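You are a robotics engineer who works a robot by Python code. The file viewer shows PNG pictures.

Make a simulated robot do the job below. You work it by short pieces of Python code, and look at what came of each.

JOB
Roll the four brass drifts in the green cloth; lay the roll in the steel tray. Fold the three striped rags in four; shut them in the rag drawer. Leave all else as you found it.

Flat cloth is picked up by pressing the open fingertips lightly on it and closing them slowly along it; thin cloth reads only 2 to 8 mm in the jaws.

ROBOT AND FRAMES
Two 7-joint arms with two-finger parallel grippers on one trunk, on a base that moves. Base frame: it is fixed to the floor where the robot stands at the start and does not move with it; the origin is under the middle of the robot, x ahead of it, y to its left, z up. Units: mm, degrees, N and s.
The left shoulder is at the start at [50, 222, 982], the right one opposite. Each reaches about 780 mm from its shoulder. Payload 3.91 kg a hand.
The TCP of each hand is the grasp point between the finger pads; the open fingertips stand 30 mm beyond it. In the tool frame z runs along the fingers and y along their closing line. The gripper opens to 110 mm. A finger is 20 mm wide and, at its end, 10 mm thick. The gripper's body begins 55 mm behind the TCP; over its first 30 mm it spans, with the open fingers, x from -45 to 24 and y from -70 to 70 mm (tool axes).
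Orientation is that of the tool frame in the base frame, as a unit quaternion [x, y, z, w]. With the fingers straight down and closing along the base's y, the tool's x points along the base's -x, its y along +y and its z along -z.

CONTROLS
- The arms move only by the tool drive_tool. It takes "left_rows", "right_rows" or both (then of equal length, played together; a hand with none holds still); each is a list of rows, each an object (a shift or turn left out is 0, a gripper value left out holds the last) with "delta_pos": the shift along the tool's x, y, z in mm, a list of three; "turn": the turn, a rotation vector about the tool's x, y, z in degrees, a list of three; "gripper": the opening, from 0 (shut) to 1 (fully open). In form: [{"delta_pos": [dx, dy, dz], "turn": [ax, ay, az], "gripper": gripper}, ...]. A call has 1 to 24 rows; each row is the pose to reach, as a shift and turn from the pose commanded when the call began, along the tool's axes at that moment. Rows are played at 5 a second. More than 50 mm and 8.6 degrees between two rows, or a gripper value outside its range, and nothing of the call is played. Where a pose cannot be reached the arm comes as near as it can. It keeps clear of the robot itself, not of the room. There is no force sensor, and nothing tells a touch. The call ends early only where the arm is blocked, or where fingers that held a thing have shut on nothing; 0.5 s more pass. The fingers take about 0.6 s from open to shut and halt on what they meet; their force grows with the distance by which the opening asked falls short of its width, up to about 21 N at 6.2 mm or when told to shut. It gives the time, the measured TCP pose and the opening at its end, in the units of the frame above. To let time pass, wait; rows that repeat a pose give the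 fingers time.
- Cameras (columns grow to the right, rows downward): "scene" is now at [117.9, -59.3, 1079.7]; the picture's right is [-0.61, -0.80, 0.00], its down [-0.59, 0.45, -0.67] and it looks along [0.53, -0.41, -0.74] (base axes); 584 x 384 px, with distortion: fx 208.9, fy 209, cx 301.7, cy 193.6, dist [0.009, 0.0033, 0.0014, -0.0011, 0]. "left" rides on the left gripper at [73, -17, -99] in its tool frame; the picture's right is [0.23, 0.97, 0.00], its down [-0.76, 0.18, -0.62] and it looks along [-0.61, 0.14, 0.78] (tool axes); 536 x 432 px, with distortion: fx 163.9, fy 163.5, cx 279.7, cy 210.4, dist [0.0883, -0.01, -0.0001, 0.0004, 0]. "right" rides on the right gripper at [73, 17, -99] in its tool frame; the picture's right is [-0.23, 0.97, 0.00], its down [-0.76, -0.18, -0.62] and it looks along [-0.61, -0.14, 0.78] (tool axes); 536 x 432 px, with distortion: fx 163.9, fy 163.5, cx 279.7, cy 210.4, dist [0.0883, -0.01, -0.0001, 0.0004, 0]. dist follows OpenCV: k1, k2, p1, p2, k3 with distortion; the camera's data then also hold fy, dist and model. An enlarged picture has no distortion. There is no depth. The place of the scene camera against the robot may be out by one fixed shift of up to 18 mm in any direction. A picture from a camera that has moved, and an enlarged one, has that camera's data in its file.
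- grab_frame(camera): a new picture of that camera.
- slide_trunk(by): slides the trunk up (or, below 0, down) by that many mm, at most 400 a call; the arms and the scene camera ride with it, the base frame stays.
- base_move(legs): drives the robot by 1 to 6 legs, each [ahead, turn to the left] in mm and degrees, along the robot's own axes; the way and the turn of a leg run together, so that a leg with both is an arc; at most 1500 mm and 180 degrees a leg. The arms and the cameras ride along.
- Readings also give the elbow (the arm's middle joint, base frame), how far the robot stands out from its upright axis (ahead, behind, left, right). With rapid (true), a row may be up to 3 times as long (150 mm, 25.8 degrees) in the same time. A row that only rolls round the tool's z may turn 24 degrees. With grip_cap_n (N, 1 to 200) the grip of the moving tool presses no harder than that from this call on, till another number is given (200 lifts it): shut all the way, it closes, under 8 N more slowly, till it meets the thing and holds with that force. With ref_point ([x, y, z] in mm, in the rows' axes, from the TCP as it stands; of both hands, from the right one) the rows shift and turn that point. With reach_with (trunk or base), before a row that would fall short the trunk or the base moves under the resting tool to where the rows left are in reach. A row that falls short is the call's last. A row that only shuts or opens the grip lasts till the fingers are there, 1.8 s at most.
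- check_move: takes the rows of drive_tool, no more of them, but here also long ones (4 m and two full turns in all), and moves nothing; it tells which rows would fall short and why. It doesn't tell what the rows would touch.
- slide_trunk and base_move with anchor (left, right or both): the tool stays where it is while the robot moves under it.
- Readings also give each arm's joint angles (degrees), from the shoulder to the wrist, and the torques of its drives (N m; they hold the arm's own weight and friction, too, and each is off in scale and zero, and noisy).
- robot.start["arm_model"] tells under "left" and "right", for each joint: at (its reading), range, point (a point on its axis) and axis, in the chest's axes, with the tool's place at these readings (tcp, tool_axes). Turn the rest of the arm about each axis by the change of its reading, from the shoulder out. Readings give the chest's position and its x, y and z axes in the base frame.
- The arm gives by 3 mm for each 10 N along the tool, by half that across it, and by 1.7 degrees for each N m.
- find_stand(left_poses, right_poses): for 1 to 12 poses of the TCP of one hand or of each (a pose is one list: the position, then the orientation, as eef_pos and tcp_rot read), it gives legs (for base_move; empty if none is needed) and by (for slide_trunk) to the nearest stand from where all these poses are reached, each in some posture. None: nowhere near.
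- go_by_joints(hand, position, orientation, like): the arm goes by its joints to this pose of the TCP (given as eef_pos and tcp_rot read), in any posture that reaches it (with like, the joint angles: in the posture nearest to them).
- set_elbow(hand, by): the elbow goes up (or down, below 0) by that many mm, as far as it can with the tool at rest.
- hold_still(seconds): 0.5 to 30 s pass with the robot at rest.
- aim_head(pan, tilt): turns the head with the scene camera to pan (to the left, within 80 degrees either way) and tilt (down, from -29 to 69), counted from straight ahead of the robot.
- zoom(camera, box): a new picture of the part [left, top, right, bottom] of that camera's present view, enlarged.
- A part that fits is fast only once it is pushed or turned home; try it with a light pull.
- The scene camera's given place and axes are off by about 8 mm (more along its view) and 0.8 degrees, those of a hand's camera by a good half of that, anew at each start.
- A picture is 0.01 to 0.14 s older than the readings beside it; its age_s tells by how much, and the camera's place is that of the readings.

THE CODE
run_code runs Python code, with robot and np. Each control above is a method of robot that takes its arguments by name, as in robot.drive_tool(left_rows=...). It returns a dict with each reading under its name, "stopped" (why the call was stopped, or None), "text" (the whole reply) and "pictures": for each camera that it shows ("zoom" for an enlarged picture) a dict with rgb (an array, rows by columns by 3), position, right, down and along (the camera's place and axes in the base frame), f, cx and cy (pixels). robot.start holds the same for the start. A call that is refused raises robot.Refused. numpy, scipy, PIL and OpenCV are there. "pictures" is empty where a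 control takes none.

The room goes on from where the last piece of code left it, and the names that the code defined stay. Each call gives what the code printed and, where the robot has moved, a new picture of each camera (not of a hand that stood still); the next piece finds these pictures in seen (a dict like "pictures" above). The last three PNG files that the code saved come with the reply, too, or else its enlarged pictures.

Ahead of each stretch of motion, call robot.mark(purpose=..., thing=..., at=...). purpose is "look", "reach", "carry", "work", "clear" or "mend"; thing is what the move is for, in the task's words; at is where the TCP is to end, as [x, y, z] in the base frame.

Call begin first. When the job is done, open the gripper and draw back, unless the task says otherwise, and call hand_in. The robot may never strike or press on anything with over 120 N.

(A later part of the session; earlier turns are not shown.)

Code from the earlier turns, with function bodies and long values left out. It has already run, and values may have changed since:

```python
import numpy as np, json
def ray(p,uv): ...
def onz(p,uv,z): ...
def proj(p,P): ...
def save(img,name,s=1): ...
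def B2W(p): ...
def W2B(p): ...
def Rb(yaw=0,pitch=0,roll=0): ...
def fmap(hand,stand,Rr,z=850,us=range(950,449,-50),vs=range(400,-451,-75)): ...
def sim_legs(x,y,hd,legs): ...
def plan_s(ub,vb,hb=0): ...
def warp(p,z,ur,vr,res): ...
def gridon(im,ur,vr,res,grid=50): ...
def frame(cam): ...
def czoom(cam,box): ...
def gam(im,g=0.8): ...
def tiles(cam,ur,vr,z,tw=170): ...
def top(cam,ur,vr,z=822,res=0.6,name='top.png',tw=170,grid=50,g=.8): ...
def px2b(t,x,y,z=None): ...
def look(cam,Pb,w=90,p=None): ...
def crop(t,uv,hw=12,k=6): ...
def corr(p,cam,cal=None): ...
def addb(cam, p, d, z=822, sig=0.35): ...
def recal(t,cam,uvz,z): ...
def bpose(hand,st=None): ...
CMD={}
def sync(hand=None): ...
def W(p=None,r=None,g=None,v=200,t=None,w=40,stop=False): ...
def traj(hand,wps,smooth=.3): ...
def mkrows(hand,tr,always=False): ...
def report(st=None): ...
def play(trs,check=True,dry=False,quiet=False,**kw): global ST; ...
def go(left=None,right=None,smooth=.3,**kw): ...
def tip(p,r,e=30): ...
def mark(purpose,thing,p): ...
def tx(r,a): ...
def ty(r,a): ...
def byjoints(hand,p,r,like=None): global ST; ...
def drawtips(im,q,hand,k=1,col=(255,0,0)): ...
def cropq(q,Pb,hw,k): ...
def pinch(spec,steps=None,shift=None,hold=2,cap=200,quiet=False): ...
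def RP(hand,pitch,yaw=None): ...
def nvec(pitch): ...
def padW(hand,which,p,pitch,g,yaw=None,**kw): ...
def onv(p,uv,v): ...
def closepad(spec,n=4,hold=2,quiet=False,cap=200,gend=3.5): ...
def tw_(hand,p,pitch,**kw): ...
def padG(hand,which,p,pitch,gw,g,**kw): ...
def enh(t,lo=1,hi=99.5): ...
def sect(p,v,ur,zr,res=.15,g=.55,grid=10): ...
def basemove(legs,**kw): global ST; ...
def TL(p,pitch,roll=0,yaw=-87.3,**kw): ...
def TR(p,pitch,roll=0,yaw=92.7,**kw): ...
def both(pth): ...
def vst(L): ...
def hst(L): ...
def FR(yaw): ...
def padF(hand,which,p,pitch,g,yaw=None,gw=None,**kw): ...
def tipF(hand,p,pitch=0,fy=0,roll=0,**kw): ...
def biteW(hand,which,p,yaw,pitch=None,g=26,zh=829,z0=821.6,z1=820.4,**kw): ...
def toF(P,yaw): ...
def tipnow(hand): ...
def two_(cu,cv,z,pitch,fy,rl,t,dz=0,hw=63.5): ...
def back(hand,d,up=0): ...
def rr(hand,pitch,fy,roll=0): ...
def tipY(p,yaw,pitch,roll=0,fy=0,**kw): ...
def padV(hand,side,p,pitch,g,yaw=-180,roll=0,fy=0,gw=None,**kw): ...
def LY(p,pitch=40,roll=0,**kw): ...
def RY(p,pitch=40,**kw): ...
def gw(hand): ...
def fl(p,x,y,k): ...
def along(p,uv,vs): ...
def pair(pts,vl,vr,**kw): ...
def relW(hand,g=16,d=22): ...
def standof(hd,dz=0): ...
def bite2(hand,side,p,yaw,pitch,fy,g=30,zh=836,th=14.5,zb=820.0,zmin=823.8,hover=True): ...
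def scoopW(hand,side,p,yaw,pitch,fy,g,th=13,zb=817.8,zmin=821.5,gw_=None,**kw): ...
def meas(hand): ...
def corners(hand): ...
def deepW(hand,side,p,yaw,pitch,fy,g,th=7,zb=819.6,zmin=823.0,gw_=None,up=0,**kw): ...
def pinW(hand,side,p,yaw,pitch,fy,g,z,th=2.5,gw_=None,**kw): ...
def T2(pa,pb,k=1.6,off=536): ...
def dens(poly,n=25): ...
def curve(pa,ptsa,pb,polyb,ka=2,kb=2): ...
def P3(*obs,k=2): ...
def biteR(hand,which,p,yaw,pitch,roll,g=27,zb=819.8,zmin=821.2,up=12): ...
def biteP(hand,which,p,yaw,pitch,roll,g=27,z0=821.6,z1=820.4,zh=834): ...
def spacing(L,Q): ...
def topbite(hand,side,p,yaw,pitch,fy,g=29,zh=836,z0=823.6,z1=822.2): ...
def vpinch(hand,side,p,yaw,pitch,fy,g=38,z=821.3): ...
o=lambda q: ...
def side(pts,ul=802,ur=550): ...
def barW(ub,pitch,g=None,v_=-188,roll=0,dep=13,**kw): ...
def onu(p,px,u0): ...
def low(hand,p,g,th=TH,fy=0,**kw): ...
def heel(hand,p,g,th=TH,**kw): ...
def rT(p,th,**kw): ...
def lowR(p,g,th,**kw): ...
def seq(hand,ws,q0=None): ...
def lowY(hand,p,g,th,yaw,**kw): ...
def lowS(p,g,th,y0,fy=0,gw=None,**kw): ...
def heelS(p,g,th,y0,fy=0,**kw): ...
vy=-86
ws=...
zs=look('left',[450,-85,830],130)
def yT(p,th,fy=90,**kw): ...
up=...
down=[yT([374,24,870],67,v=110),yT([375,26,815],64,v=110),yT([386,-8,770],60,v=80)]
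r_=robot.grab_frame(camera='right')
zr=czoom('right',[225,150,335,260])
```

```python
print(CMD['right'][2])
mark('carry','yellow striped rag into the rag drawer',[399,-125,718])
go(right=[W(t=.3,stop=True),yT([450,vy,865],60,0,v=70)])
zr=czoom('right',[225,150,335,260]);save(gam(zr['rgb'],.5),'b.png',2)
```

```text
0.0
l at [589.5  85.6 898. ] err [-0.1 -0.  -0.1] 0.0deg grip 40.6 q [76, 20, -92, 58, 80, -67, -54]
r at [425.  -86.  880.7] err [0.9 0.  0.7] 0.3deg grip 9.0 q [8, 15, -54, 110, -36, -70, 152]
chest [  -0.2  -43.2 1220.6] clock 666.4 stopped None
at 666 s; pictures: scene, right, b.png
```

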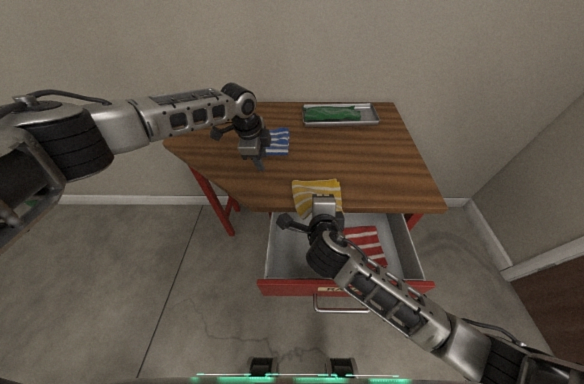

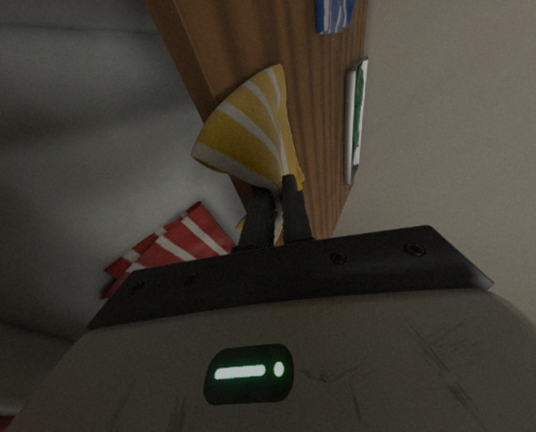

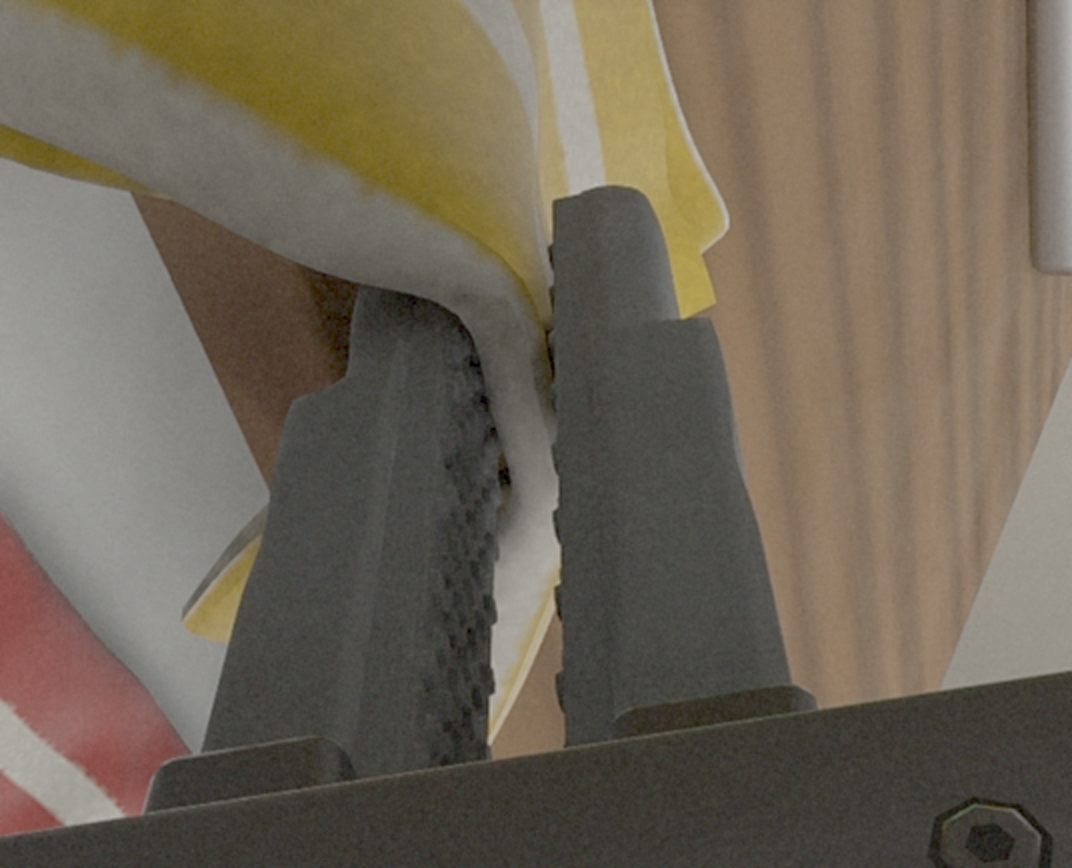

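```python
zr=czoom('right',[170,50,330,260]);save(gam(zr['rgb'],.45),'b.png',2)
zs=look('scene',[470,-85,840],90);save(gam(zs['rgb'],.7),'a.png',2)
zl=frame('left');save(gam(zl['rgb'],.6),'c.png',2)
```

```text
at 666 s; pictures: b.png, a.png, c.png
```

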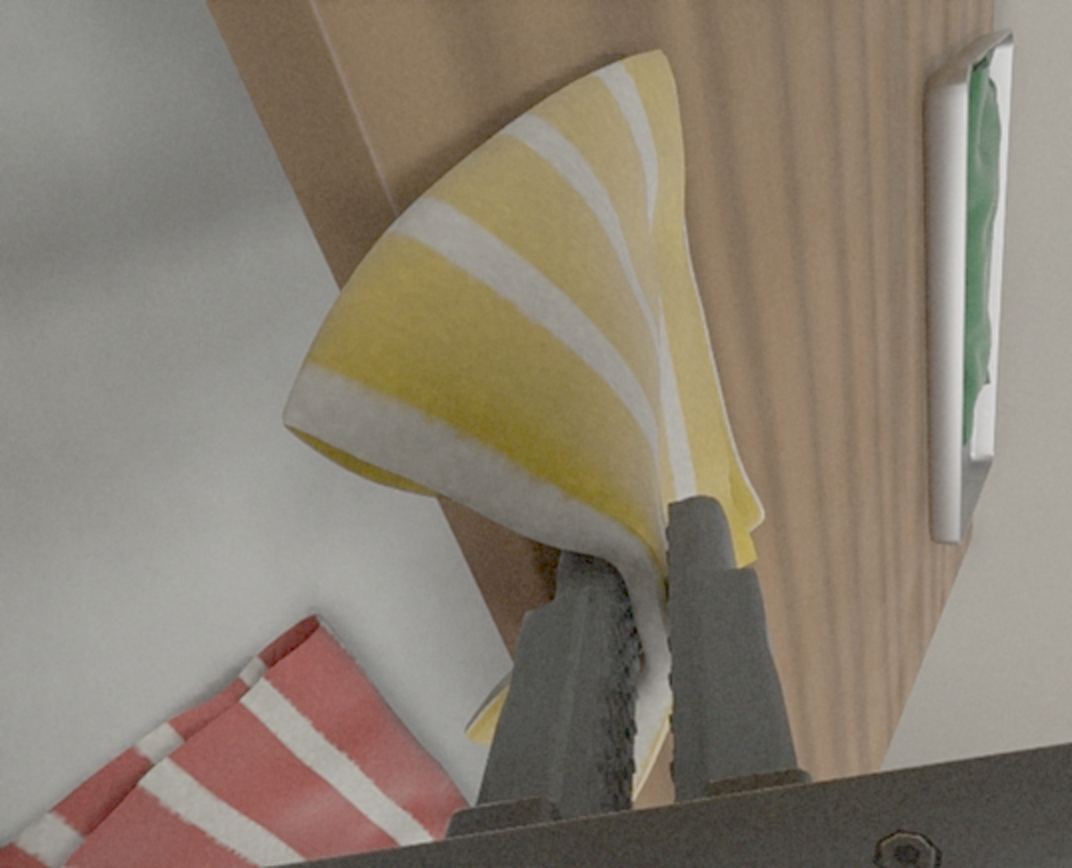

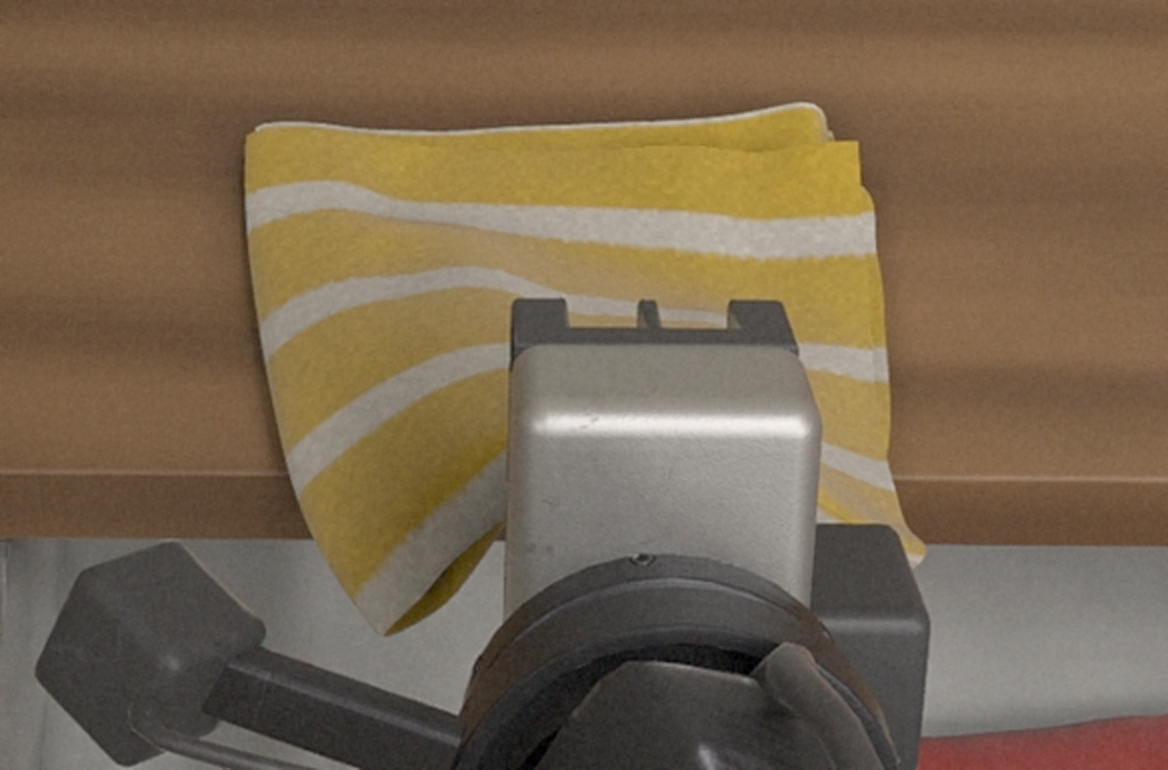

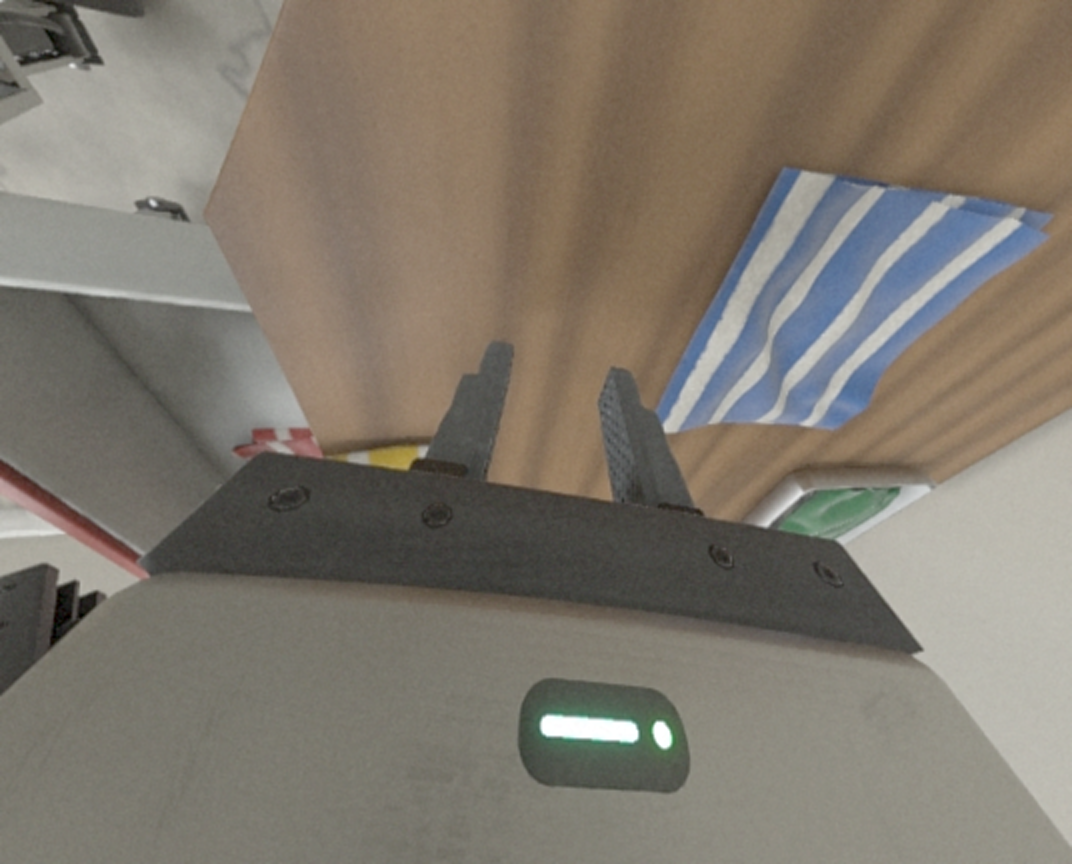

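```python
print(P3((zs,(388,632)),(zr,(287,427))))
def match(pa,pta,pb,poly,k=2):
    poly=np.array(poly,float);best=None
    for i in range(len(poly)-1):
        for s_ in np.linspace(0,1,21):
            q=poly[i]*(1-s_)+poly[i+1]*s_
            X,e=P3((pa,pta),(pb,q),k=k)
            if best is None or sum(e)<sum(best[1]): best=(X,e,q.round())
    return best
polyb=[(388,632),(420,620),(450,597),(478,565),(503,535),(530,500)]
for pt in [(330,458),(390,486),(437,495)]: print('bottom',match(zr,pt,zs,polyb))
polyt=[(388,632),(415,600),(445,570),(478,543),(503,522),(530,500)]
for pt in [(330,443),(390,474),(437,495),(500,528),(560,550)]: print('top',match(zr,pt,zs,polyt))
print(corners('right'))
```

```text
(array([414.9, -43.4, 828.6]), [0.3, 0.3])
bottom (array([418.2, -50.4, 829.3]), [0.1, 0.1], array([422., 619.]))
bottom (array([423.7, -58.4, 833.5]), [0.0, 0.0], array([460., 586.]))
bottom (array([432.2, -64.7, 833.6]), [0.0, 0.0], array([489., 552.]))
top (array([416.1, -46.8, 835.1]), [0.1, 0.1], array([404., 613.]))
top (array([416.6, -52.2, 845.5]), [0.1, 0.1], array([432., 584.]))
top (array([421.4, -58.4, 848.1]), [0.0, 0.0], array([462., 556.]))
top (array([425.6, -66.7, 854.6]), [0.0, 0.0], array([503., 522.]))
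top (array([425.6, -71.2, 864.8]), [1.3, 1.3], array([530., 500.]))
{(1, 'edge'): ([453.2, -86.0], np.float64(869.7)), (1, 'heel'): ([458.2, -85.9], np.float64(878.4)), (-1, 'edge'): ([448.8, -86.0], np.float64(861.9)), (-1, 'heel'): ([443.8, -86.0], np.float64(853.2))}
at 666 s; pictures: none, as the robot has not moved
```

```python
t=top('scene',(390,600),(-200,30),z=826,res=.25,name='a.png',g=.7,tw=60)
zr2=czoom('right',[255,50,325,200]);save(gam(zr2['rgb'],.45),'b.png',2)
```

```text
at 666 s; pictures: a.png, b.png
```

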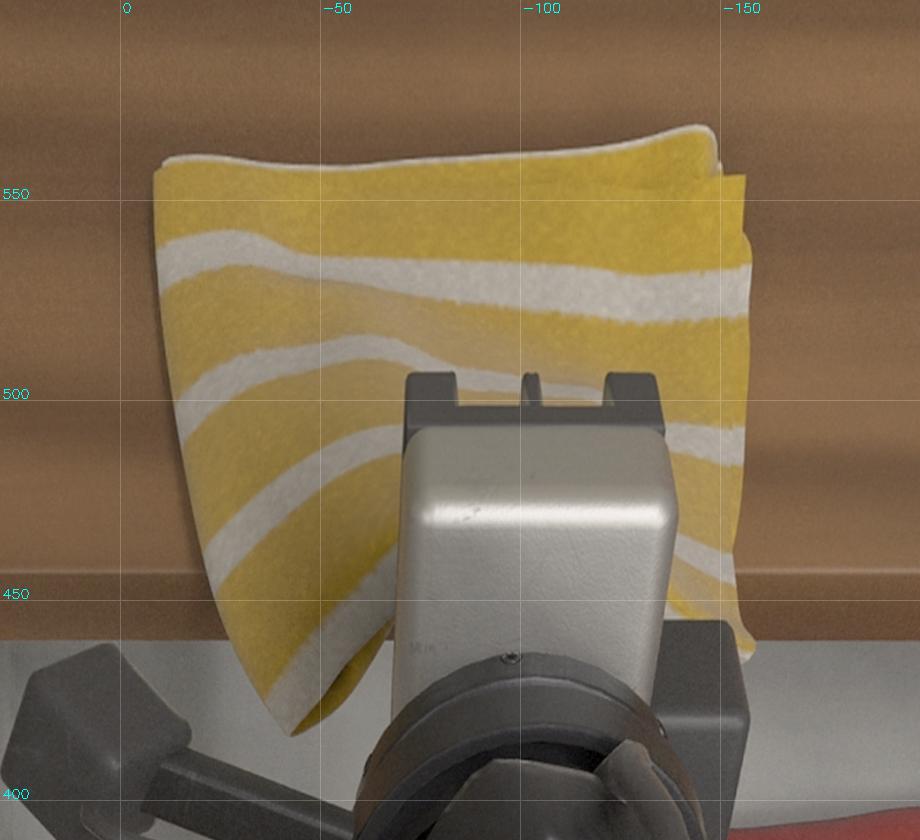

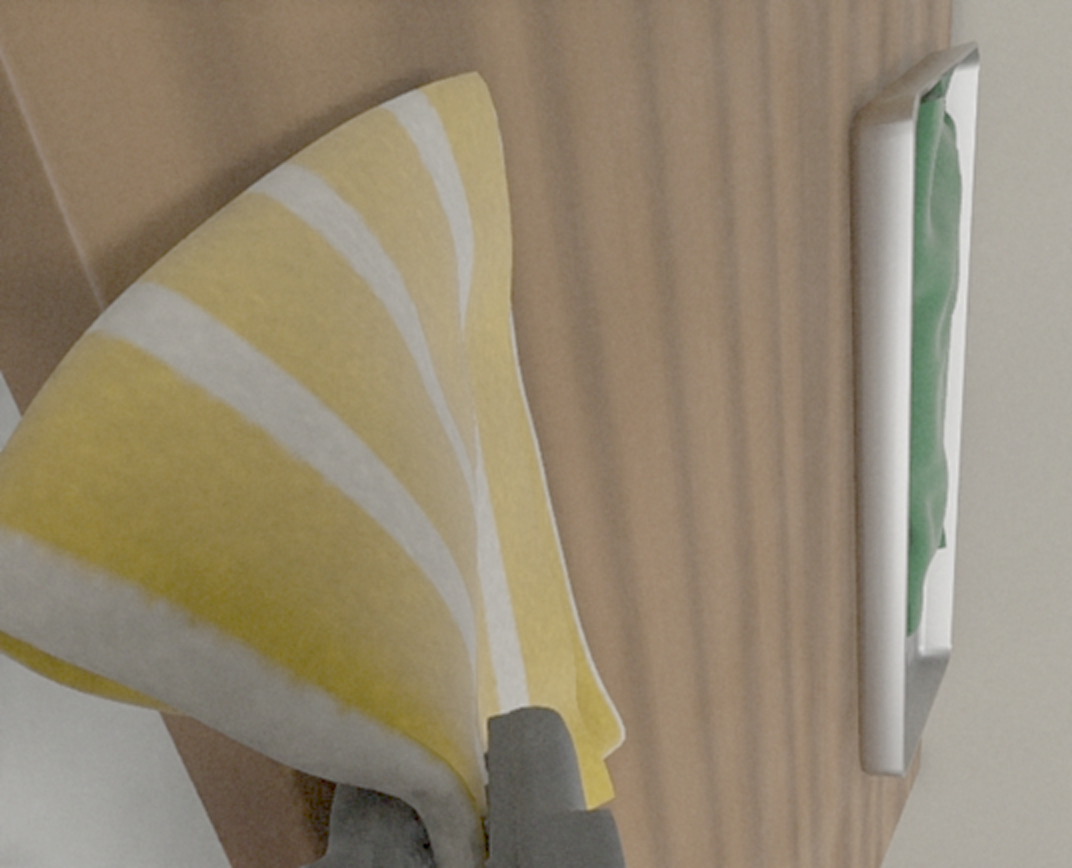

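```python
for pt in [(540,555),(555,560),(550,595),(500,540),(445,500)]:
    print(pt,W2B(onz(zr,np.array(pt)/2,819)).round(1))
zr3=czoom('right',[222,160,292,250]);save(gam(zr3['rgb'],.4),'b.png',2)
```

```text
(540, 555) [[ 464.6 -100.1  819. ]]
(555, 560) [[ 468.9 -104.4  819. ]]
(550, 595) [[ 462.7 -111.4  819. ]]
(500, 540) [[454.2 -89.3 819. ]]
(445, 500) [[444.3 -73.1 819. ]]
at 666 s; pictures: b.png
```

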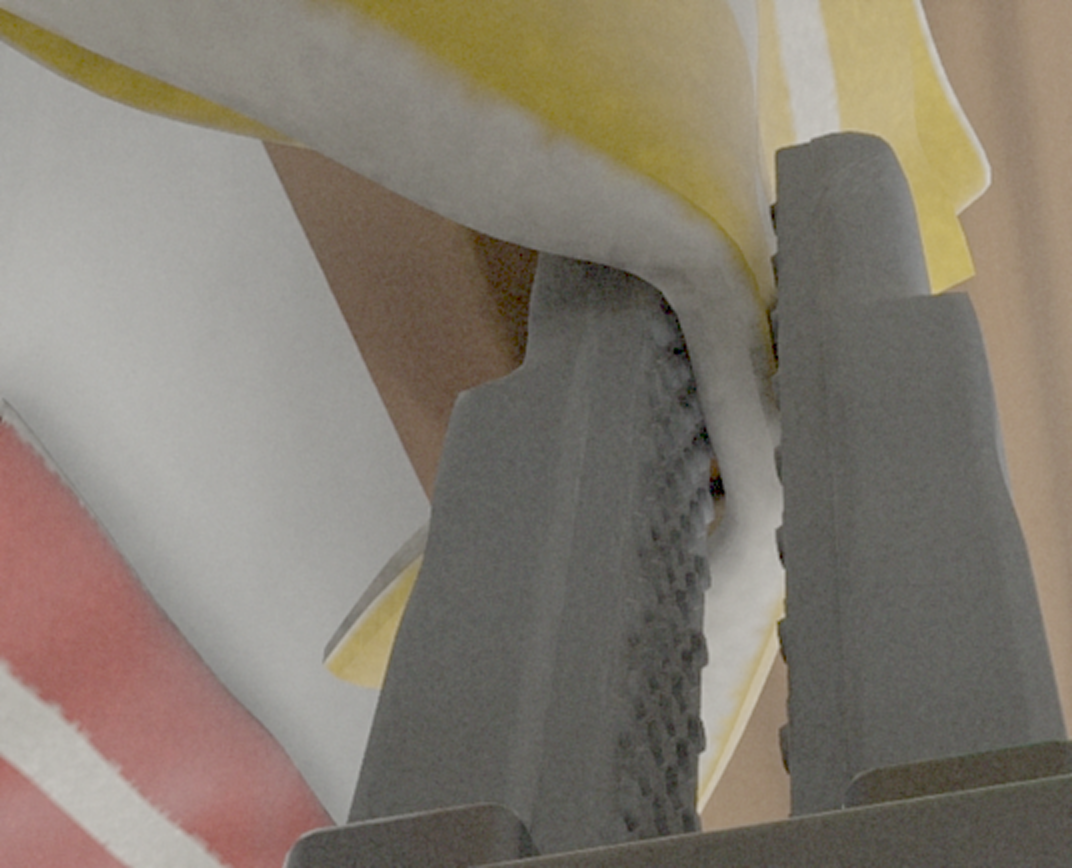

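```python
mark('mend','yellow striped rag',[430,vy,838])
go(right=[lowS([447,vy,842],0,57,-90,gw=9,v=50),lowS([446,vy,826],0,55,-90,gw=9,v=40,stop=True),lowS([446,vy,824],30,55,-90,t=.5),lowS([444,vy,806],44,55,-90,v=35)])
print(corners('right'))
zr=czoom('right',[170,50,350,260]);save(gam(zr['rgb'],.45),'b.png',2)
t=top('scene',(390,600),(-200,30),z=826,res=.25,name='a.png',g=.7,tw=60)
```

```text
l at [589.5  85.6 898. ] err [-0.1 -0.  -0.1] 0.0deg grip 40.6 q [76, 20, -92, 58, 80, -67, -54]
r at [432.6 -85.4 841.4] err [0.6 0.6 0.2] 0.2deg grip 44.1 q [9, 14, -54, 103, -32, -67, 152]
chest [  -0.2  -43.2 1220.8] clock 669.2 stopped None
{(1, 'edge'): ([469.8, -85.4], np.float64(842.3)), (1, 'heel'): ([475.5, -85.4], np.float64(850.5)), (-1, 'edge'): ([444.6, -85.5], np.float64(806.1)), (-1, 'heel'): ([438.9, -85.5], np.float64(797.9))}
at 669 s; pictures: scene, right, b.png, a.png
```

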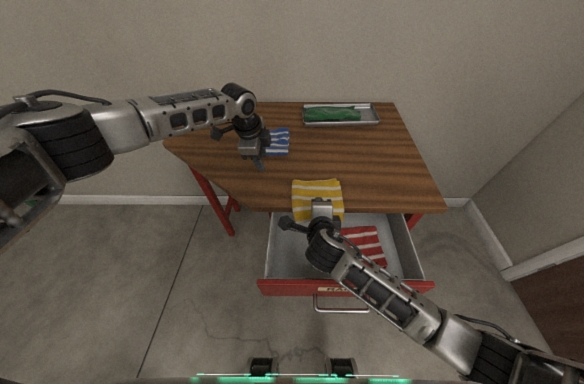

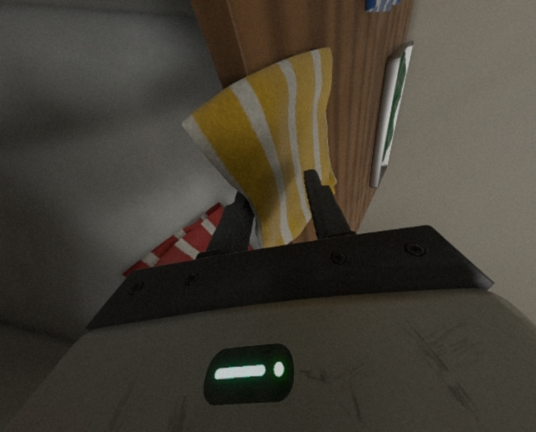

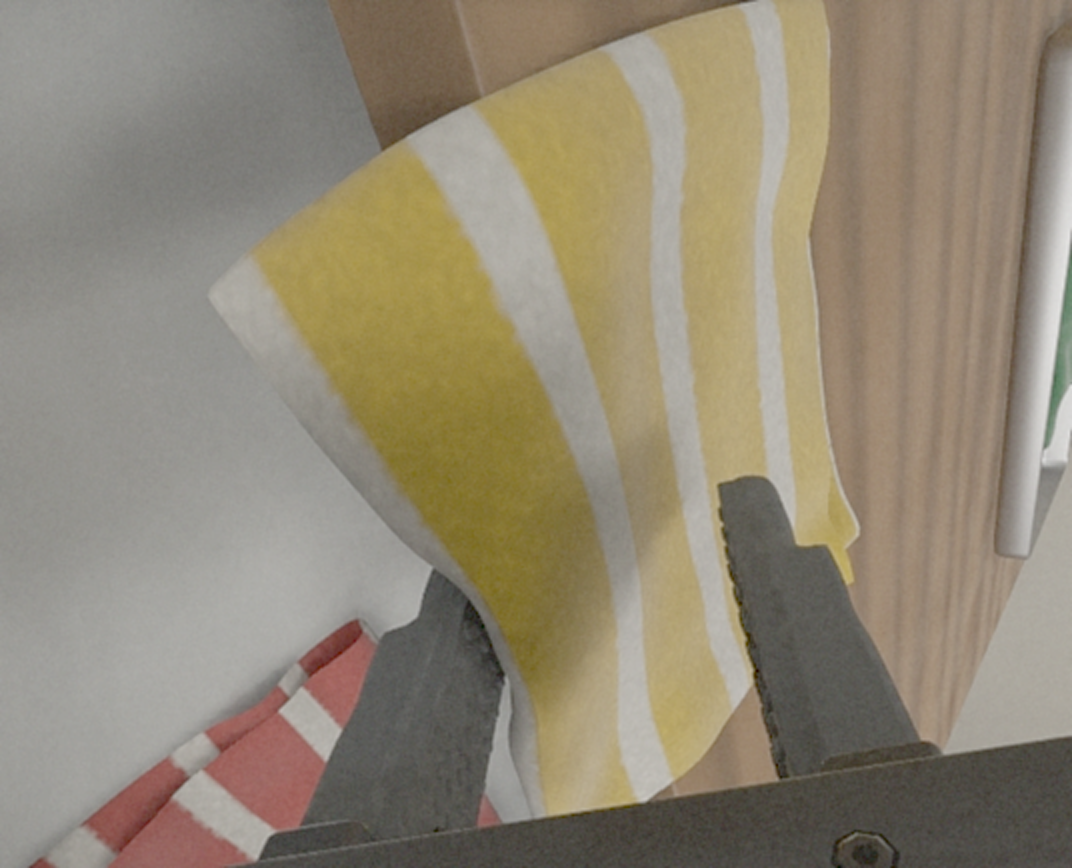

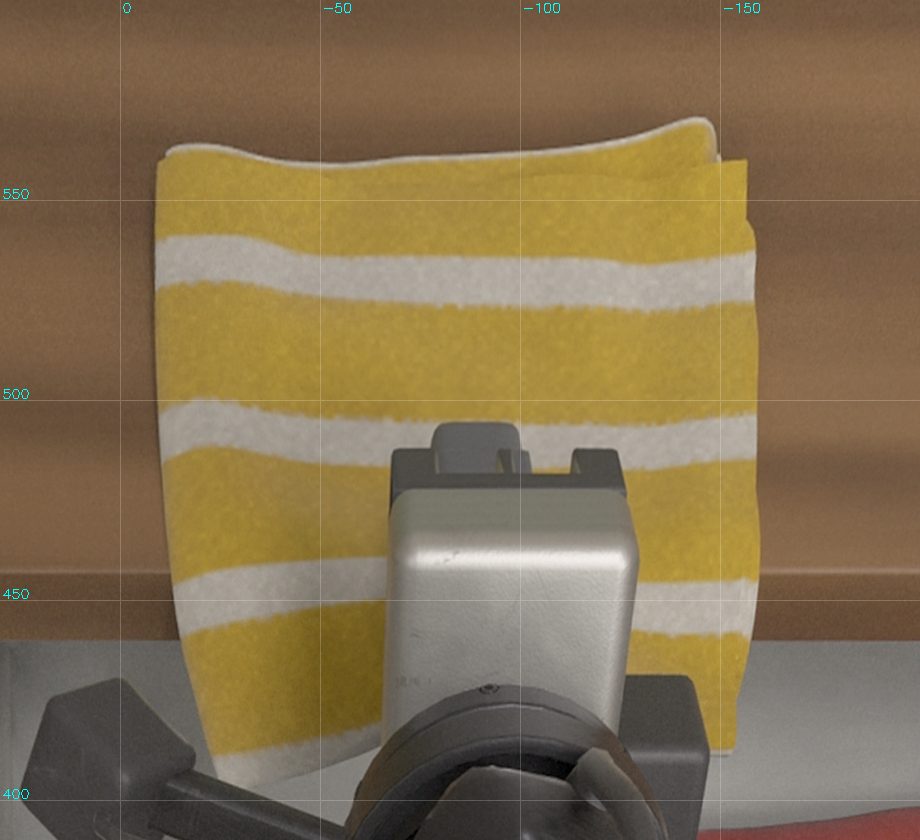

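```python
go(right=[lowS([430,vy,797],54,56,-90,v=40),lowS([400,vy,790],54,58,-90,v=60)])
print(corners('right'))
zr=czoom('right',[170,30,350,260]);save(gam(zr['rgb'],.45),'b.png',2)
t=top('scene',(390,600),(-200,30),z=826,res=.25,name='a.png',g=.7,tw=60)
```

```text
l at [589.5  85.7 898.1] err [-0.1  0.1  0. ] 0.0deg grip 40.6 q [76, 20, -92, 58, 80, -67, -54]
r at [389.7 -85.7 829.4] err [0.8 0.3 0.6] 0.1deg grip 54.2 q [0, 14, -54, 106, -43, -64, 156]
chest [  -0.3  -43.2 1220.7] clock 670.7 stopped None
{(1, 'edge'): ([429.5, -85.6], np.float64(836.4)), (1, 'heel'): ([434.8, -85.6], np.float64(844.9)), (-1, 'edge'): ([400.7, -85.7], np.float64(790.5)), (-1, 'heel'): ([395.4, -85.7], np.float64(782.0))}
at 671 s; pictures: scene, right, b.png, a.png
```

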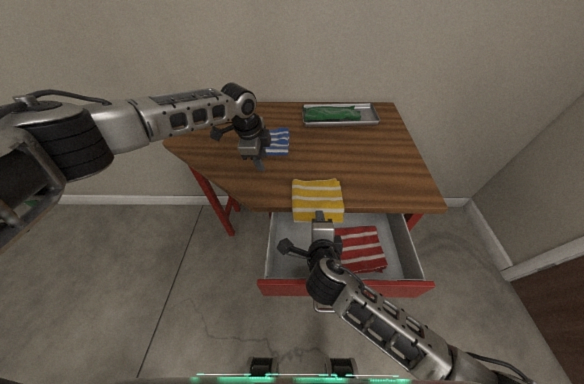

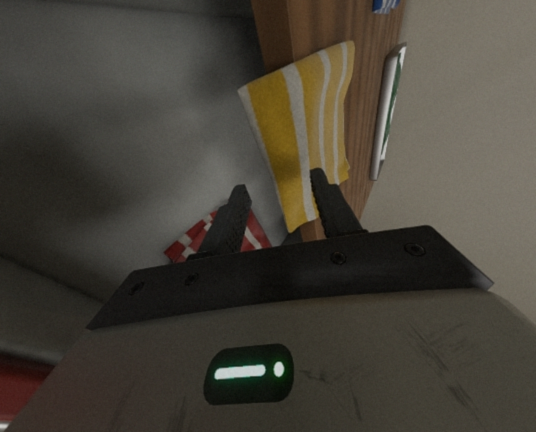

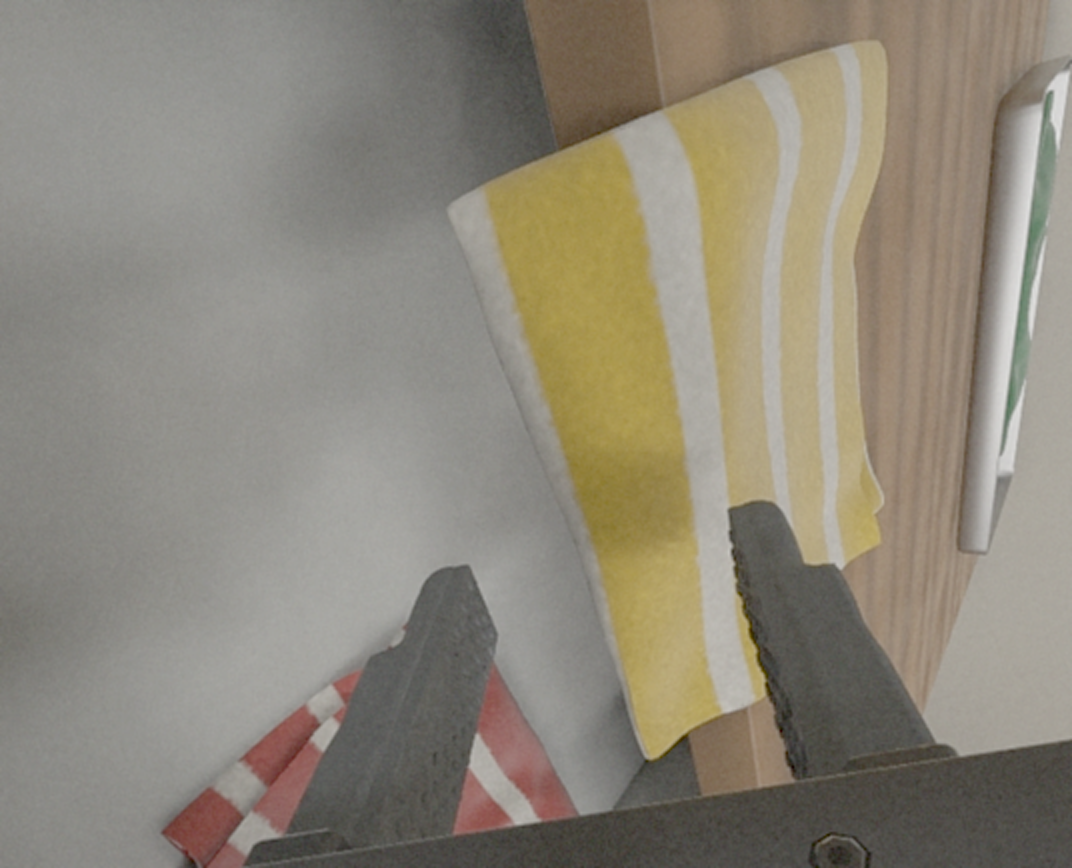

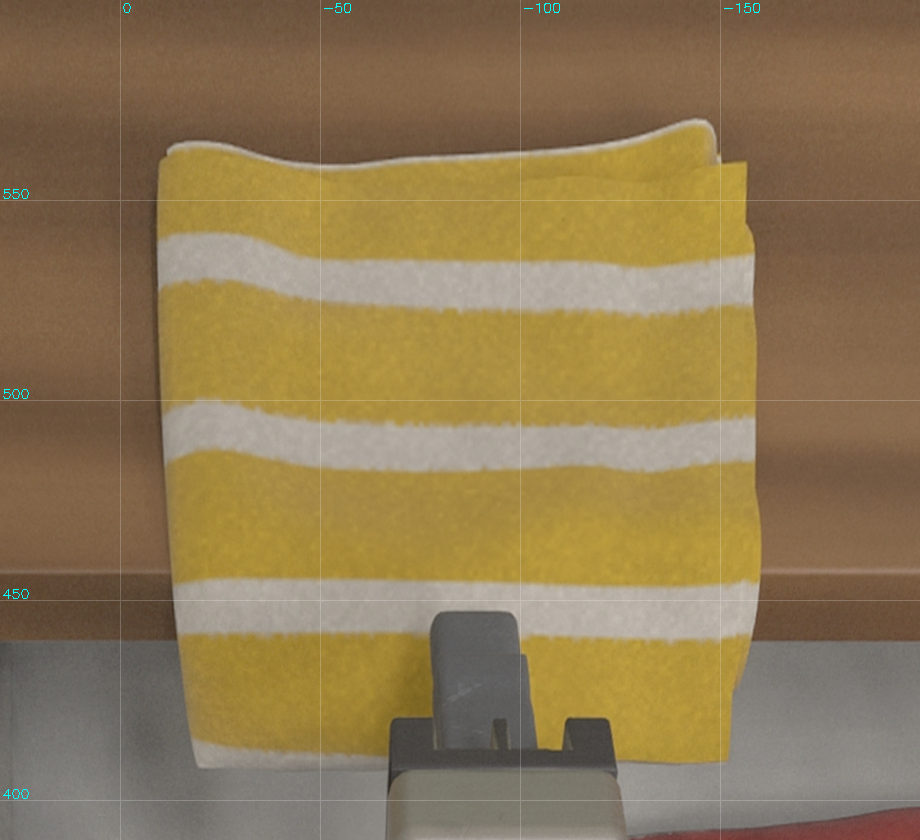

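```python
zs=look('scene',[450,-85,820],80)
tt=lambda q: proj(zs,B2W(q))[0]*2
print(P3((zs,tt([408,-19,826])),(zr,(448,208))),P3((zs,tt([409.5,-152,826])),(zr,(648,757))))
lk=[tipY([520,120,885],-60,0,-10,v=200),tipY([420,135,860],-15,0,-40,v=200),tipY([408,120,725],0,0,-63,v=160)]
c=go(left=lk,dry=True)
```

```text
(array([433.2, -16.7, 783.7]), [0.2, 0.2]) (array([ 424.2, -157.2,  802.3]), [0.4, 0.4])
18 rows: every row is in reach
at 671 s; pictures: scene, 2080_zoom.png
```

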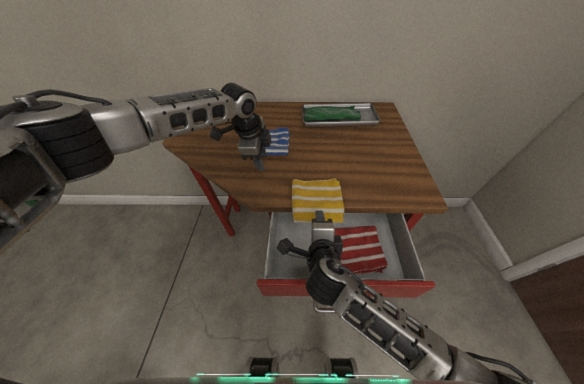

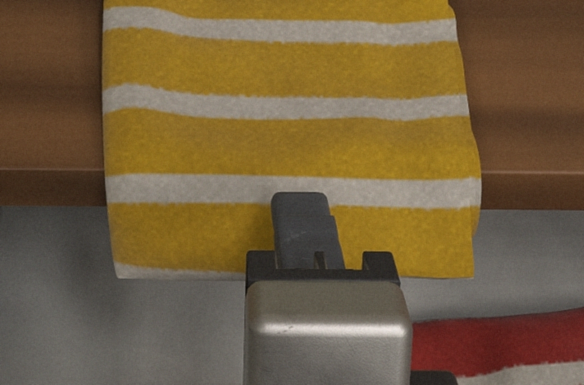

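```python
mark('mend','yellow striped rag',[496,vy,868])
rr=[lowS([400,vy,835],50,54,-90,v=90),heelS([440,vy,850],48,49,-90,v=110),heelS([495,vy,845],48,47,-90,v=100)]
go(left=lk,right=rr)
zl=look('left',[445,-85,805],90);save(gam(zl['rgb'],.5),'a.png',2)
```

```text
l at [407.7 147.  738.2] err [-0.3  0.2 -0.4] 0.3deg grip 40.6 q [34, 36, -69, 48, 140, -65, -34]
r at [496.8 -85.7 891. ] err [0.6 0.3 0.7] 0.3deg grip 48.4 q [19, 6, -42, 100, -16, -75, 135]
chest [  -0.3  -43.1 1221.3] clock 674.9 stopped None
at 675 s; pictures: scene, right, left, a.png
```

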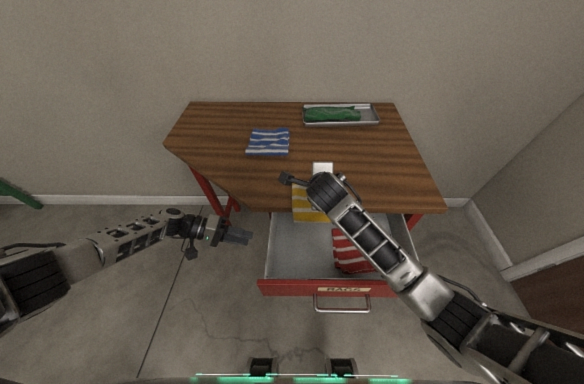

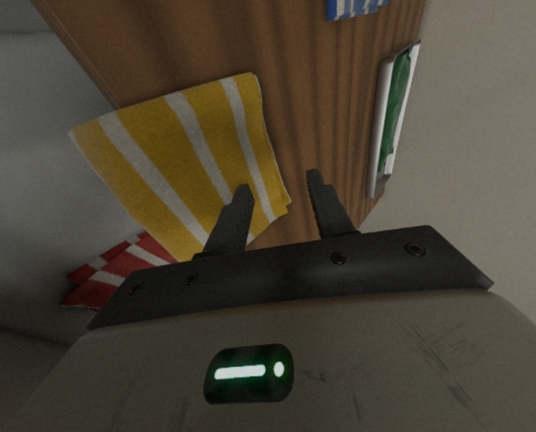

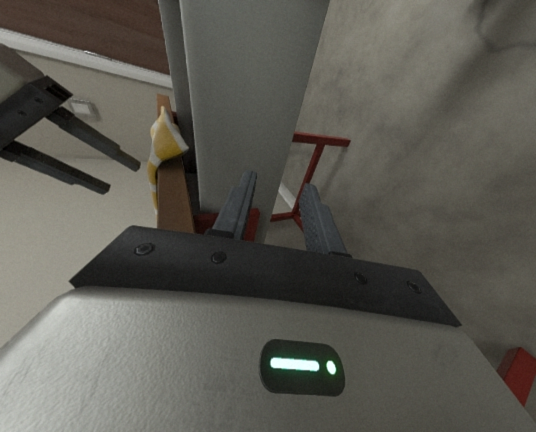

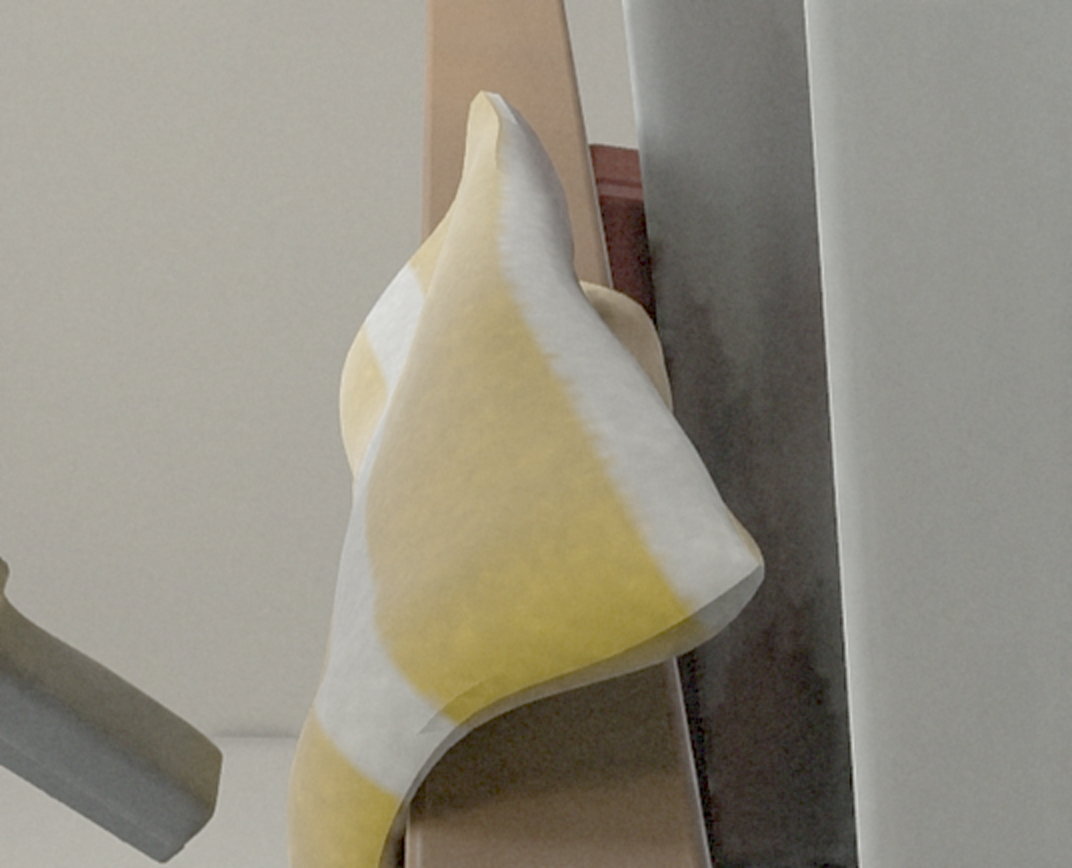

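```python
go(right=[heelS([495,vy,821.3],48,47,-90,v=45,stop=True),heelS([520,vy,821.3],48,47,-90,v=35,stop=True),heelS([516,vy,842],50,49,-90,v=80)])
zl=look('left',[445,-85,805],90);save(gam(zl['rgb'],.5),'a.png',2)
t=top('scene',(390,620),(-200,30),z=826,res=.28,name='b.png',g=.7,tw=60)
zr=look('right',[450,-70,820],200);save(gam(zr['rgb'],.5),'c.png',2)
```

```text
l at [408.1 147.1 738.8] err [0.1 0.4 0.2] 0.3deg grip 40.6 q [34, 37, -69, 48, 140, -64, -34]
r at [516.8 -85.8 888.5] err [0.4 0.2 0.4] 0.1deg grip 51.1 q [21, 6, -43, 95, -15, -71, 136]
chest [  -0.2  -43.2 1221. ] clock 678.0 stopped None
at 678 s; pictures: scene, right, a.png, b.png, c.png
```

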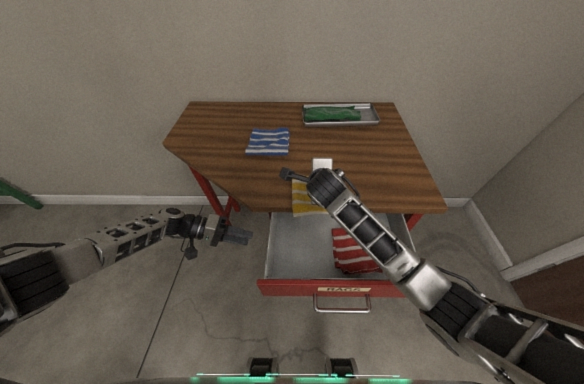

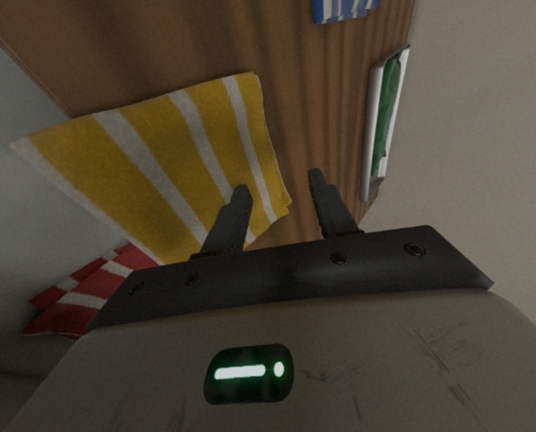

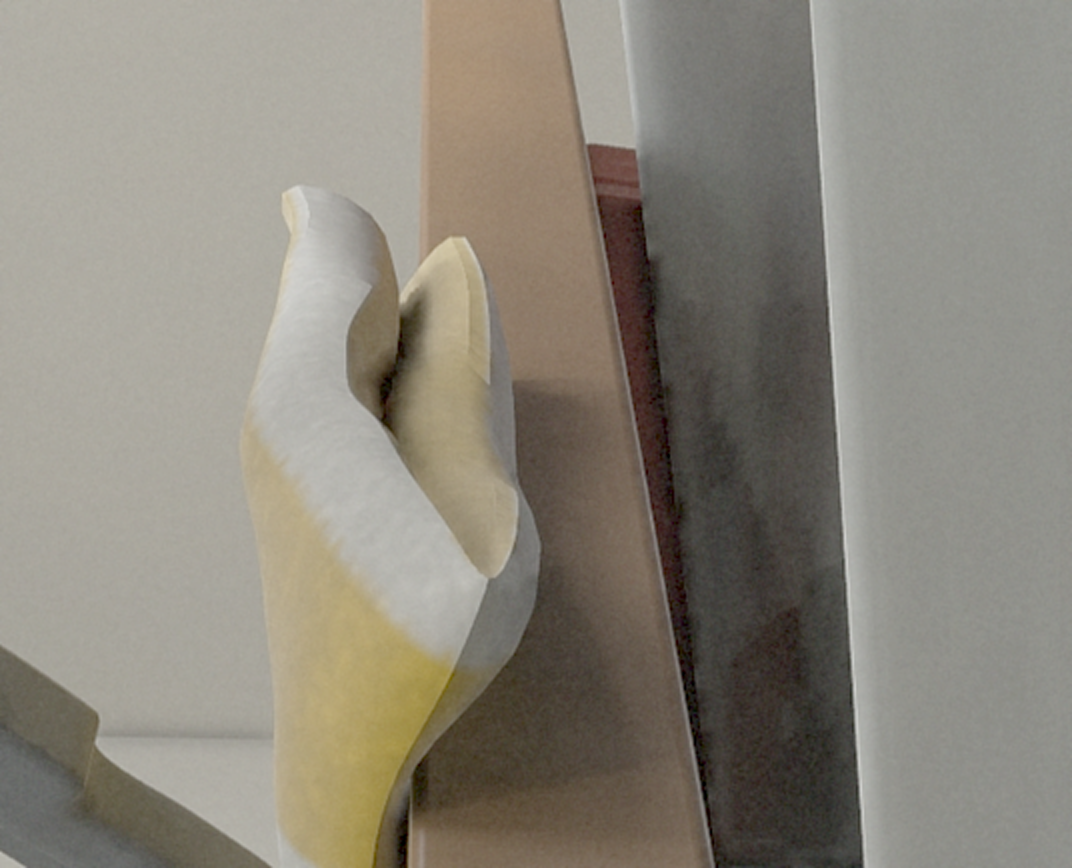

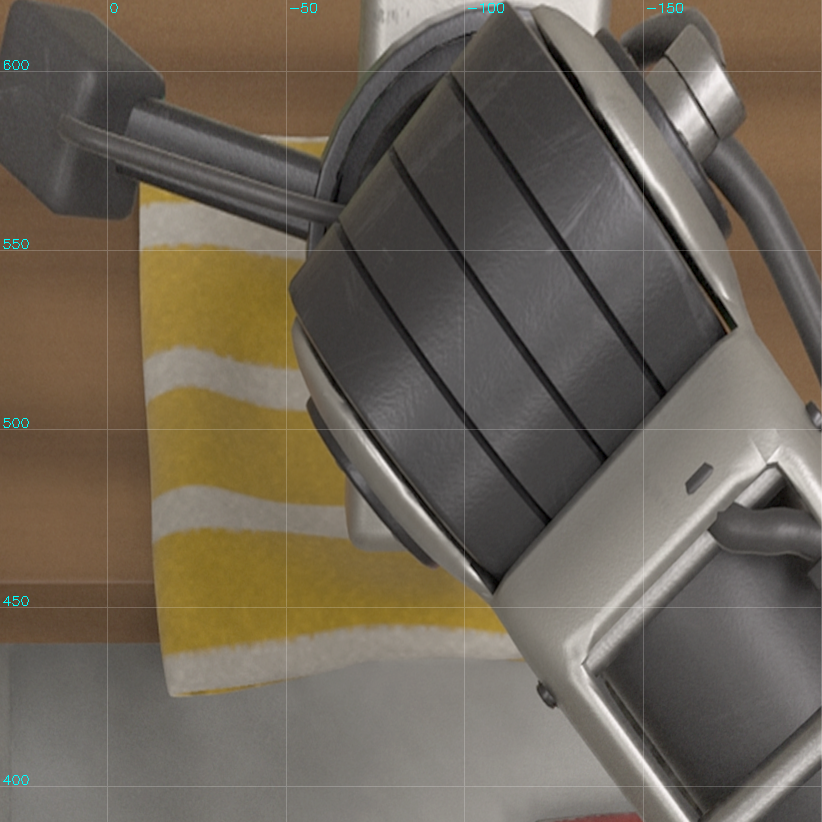

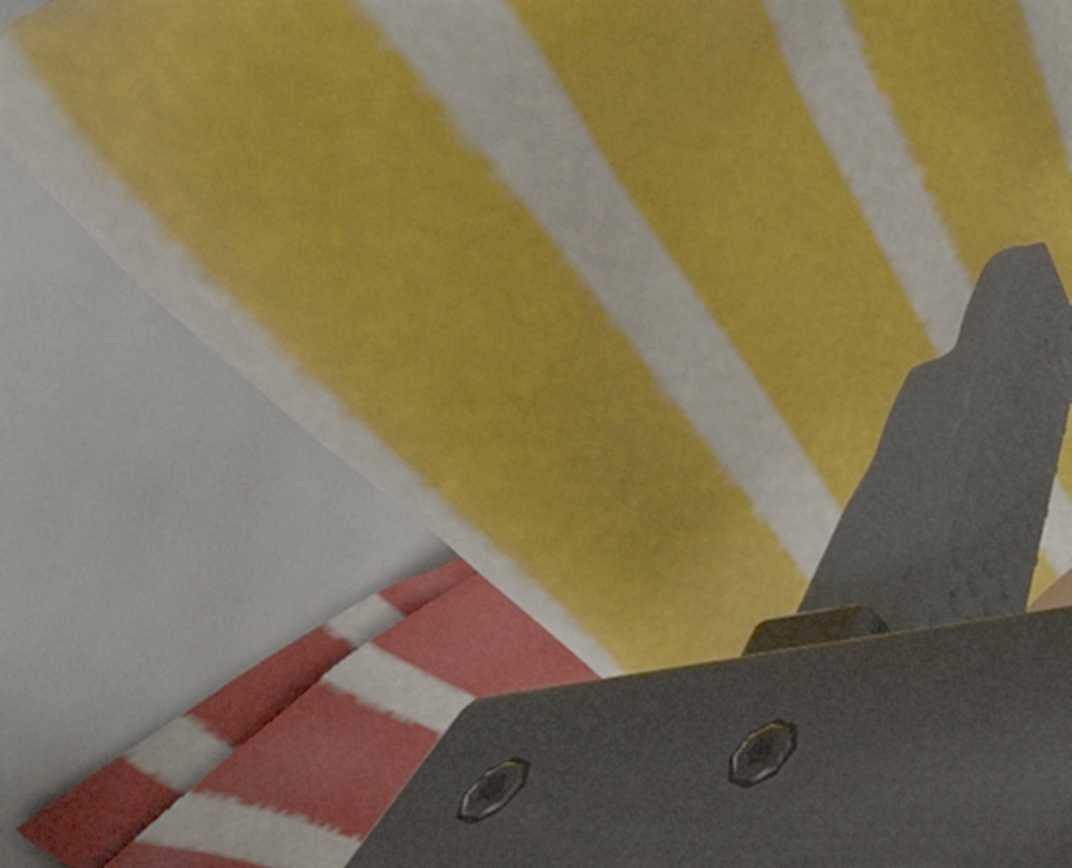

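```python
def onv(p,uv,v_):
    d=ray(p,np.array(uv,float))[0];o=np.array(p['position'],float)
    ob=W2B(o);db=W2B(o+d)-ob
    return (ob+db*(v_-ob[1])/db[1]).round(1)
for nm,pt,v_ in [('corner',(487,578),-17),('bot mid',(495,390),-86),('bot mid low',(515,400),-86),('bot mid b',(512,470),-70),('bot mid c',(512,470),-50),('bot far',(460,238),-155),('top mid',(340,300),-86),('top far',(295,190),-152),('bench top edge',(412,830),0),('bench bot',(705,830),0)]:
    print(nm,onv(zl,np.array(pt)/2,v_))
```

```text
corner [436.5 -17.  808.2]
bot mid [440.7 -86.  807. ]
bot mid low [441.8 -86.  805.1]
bot mid b [444.7 -70.  806.1]
bot mid c [437.4 -50.  805.5]
bot far [ 442.5 -155.   810.5]
top mid [431.8 -86.  821.3]
top far [ 437.9 -152.   829.1]
bench top edge [455.9   0.  817.5]
bench bot [455.9   0.  791.7]
at 678 s; pictures: none, as the robot has not moved
```

```python
ws=[lowS([432,vy,850],54,60,-90,v=140),lowS([410,vy,815],56,70,-90,v=110),lowS([425,vy,792],56,73,-90,v=90),lowS([458,vy,790],56,73,-90,v=70,stop=True),lowS([458,vy,802],44,73,-90,v=30),lowS([454,vy,824],26,73,-90,v=28,stop=True)]
c=go(right=ws,dry=True)
seq('right',ws)
```

```text
17 rows: every row is in reach
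[446. -86. 873.] [-6, 2, -39, 112, -41, -59, 134] err 0.0 margin 25
[420. -86. 841.] [-19, -3, -33, 105, -68, -36, 150] err 0.0 margin 20
[433. -86. 819.] [-17, -4, -32, 97, -79, -32, 164] err 0.1 margin 8
[466. -86. 817.] [-12, -6, -28, 92, -76, -30, 161] err 0.1 margin 11
[464. -86. 823.] [-13, -7, -28, 94, -75, -29, 158] err 0.0 margin 14
[458. -86. 836.] [-15, -7, -28, 97, -72, -30, 154] err 0.0 margin 16
at 678 s; pictures: scene
```

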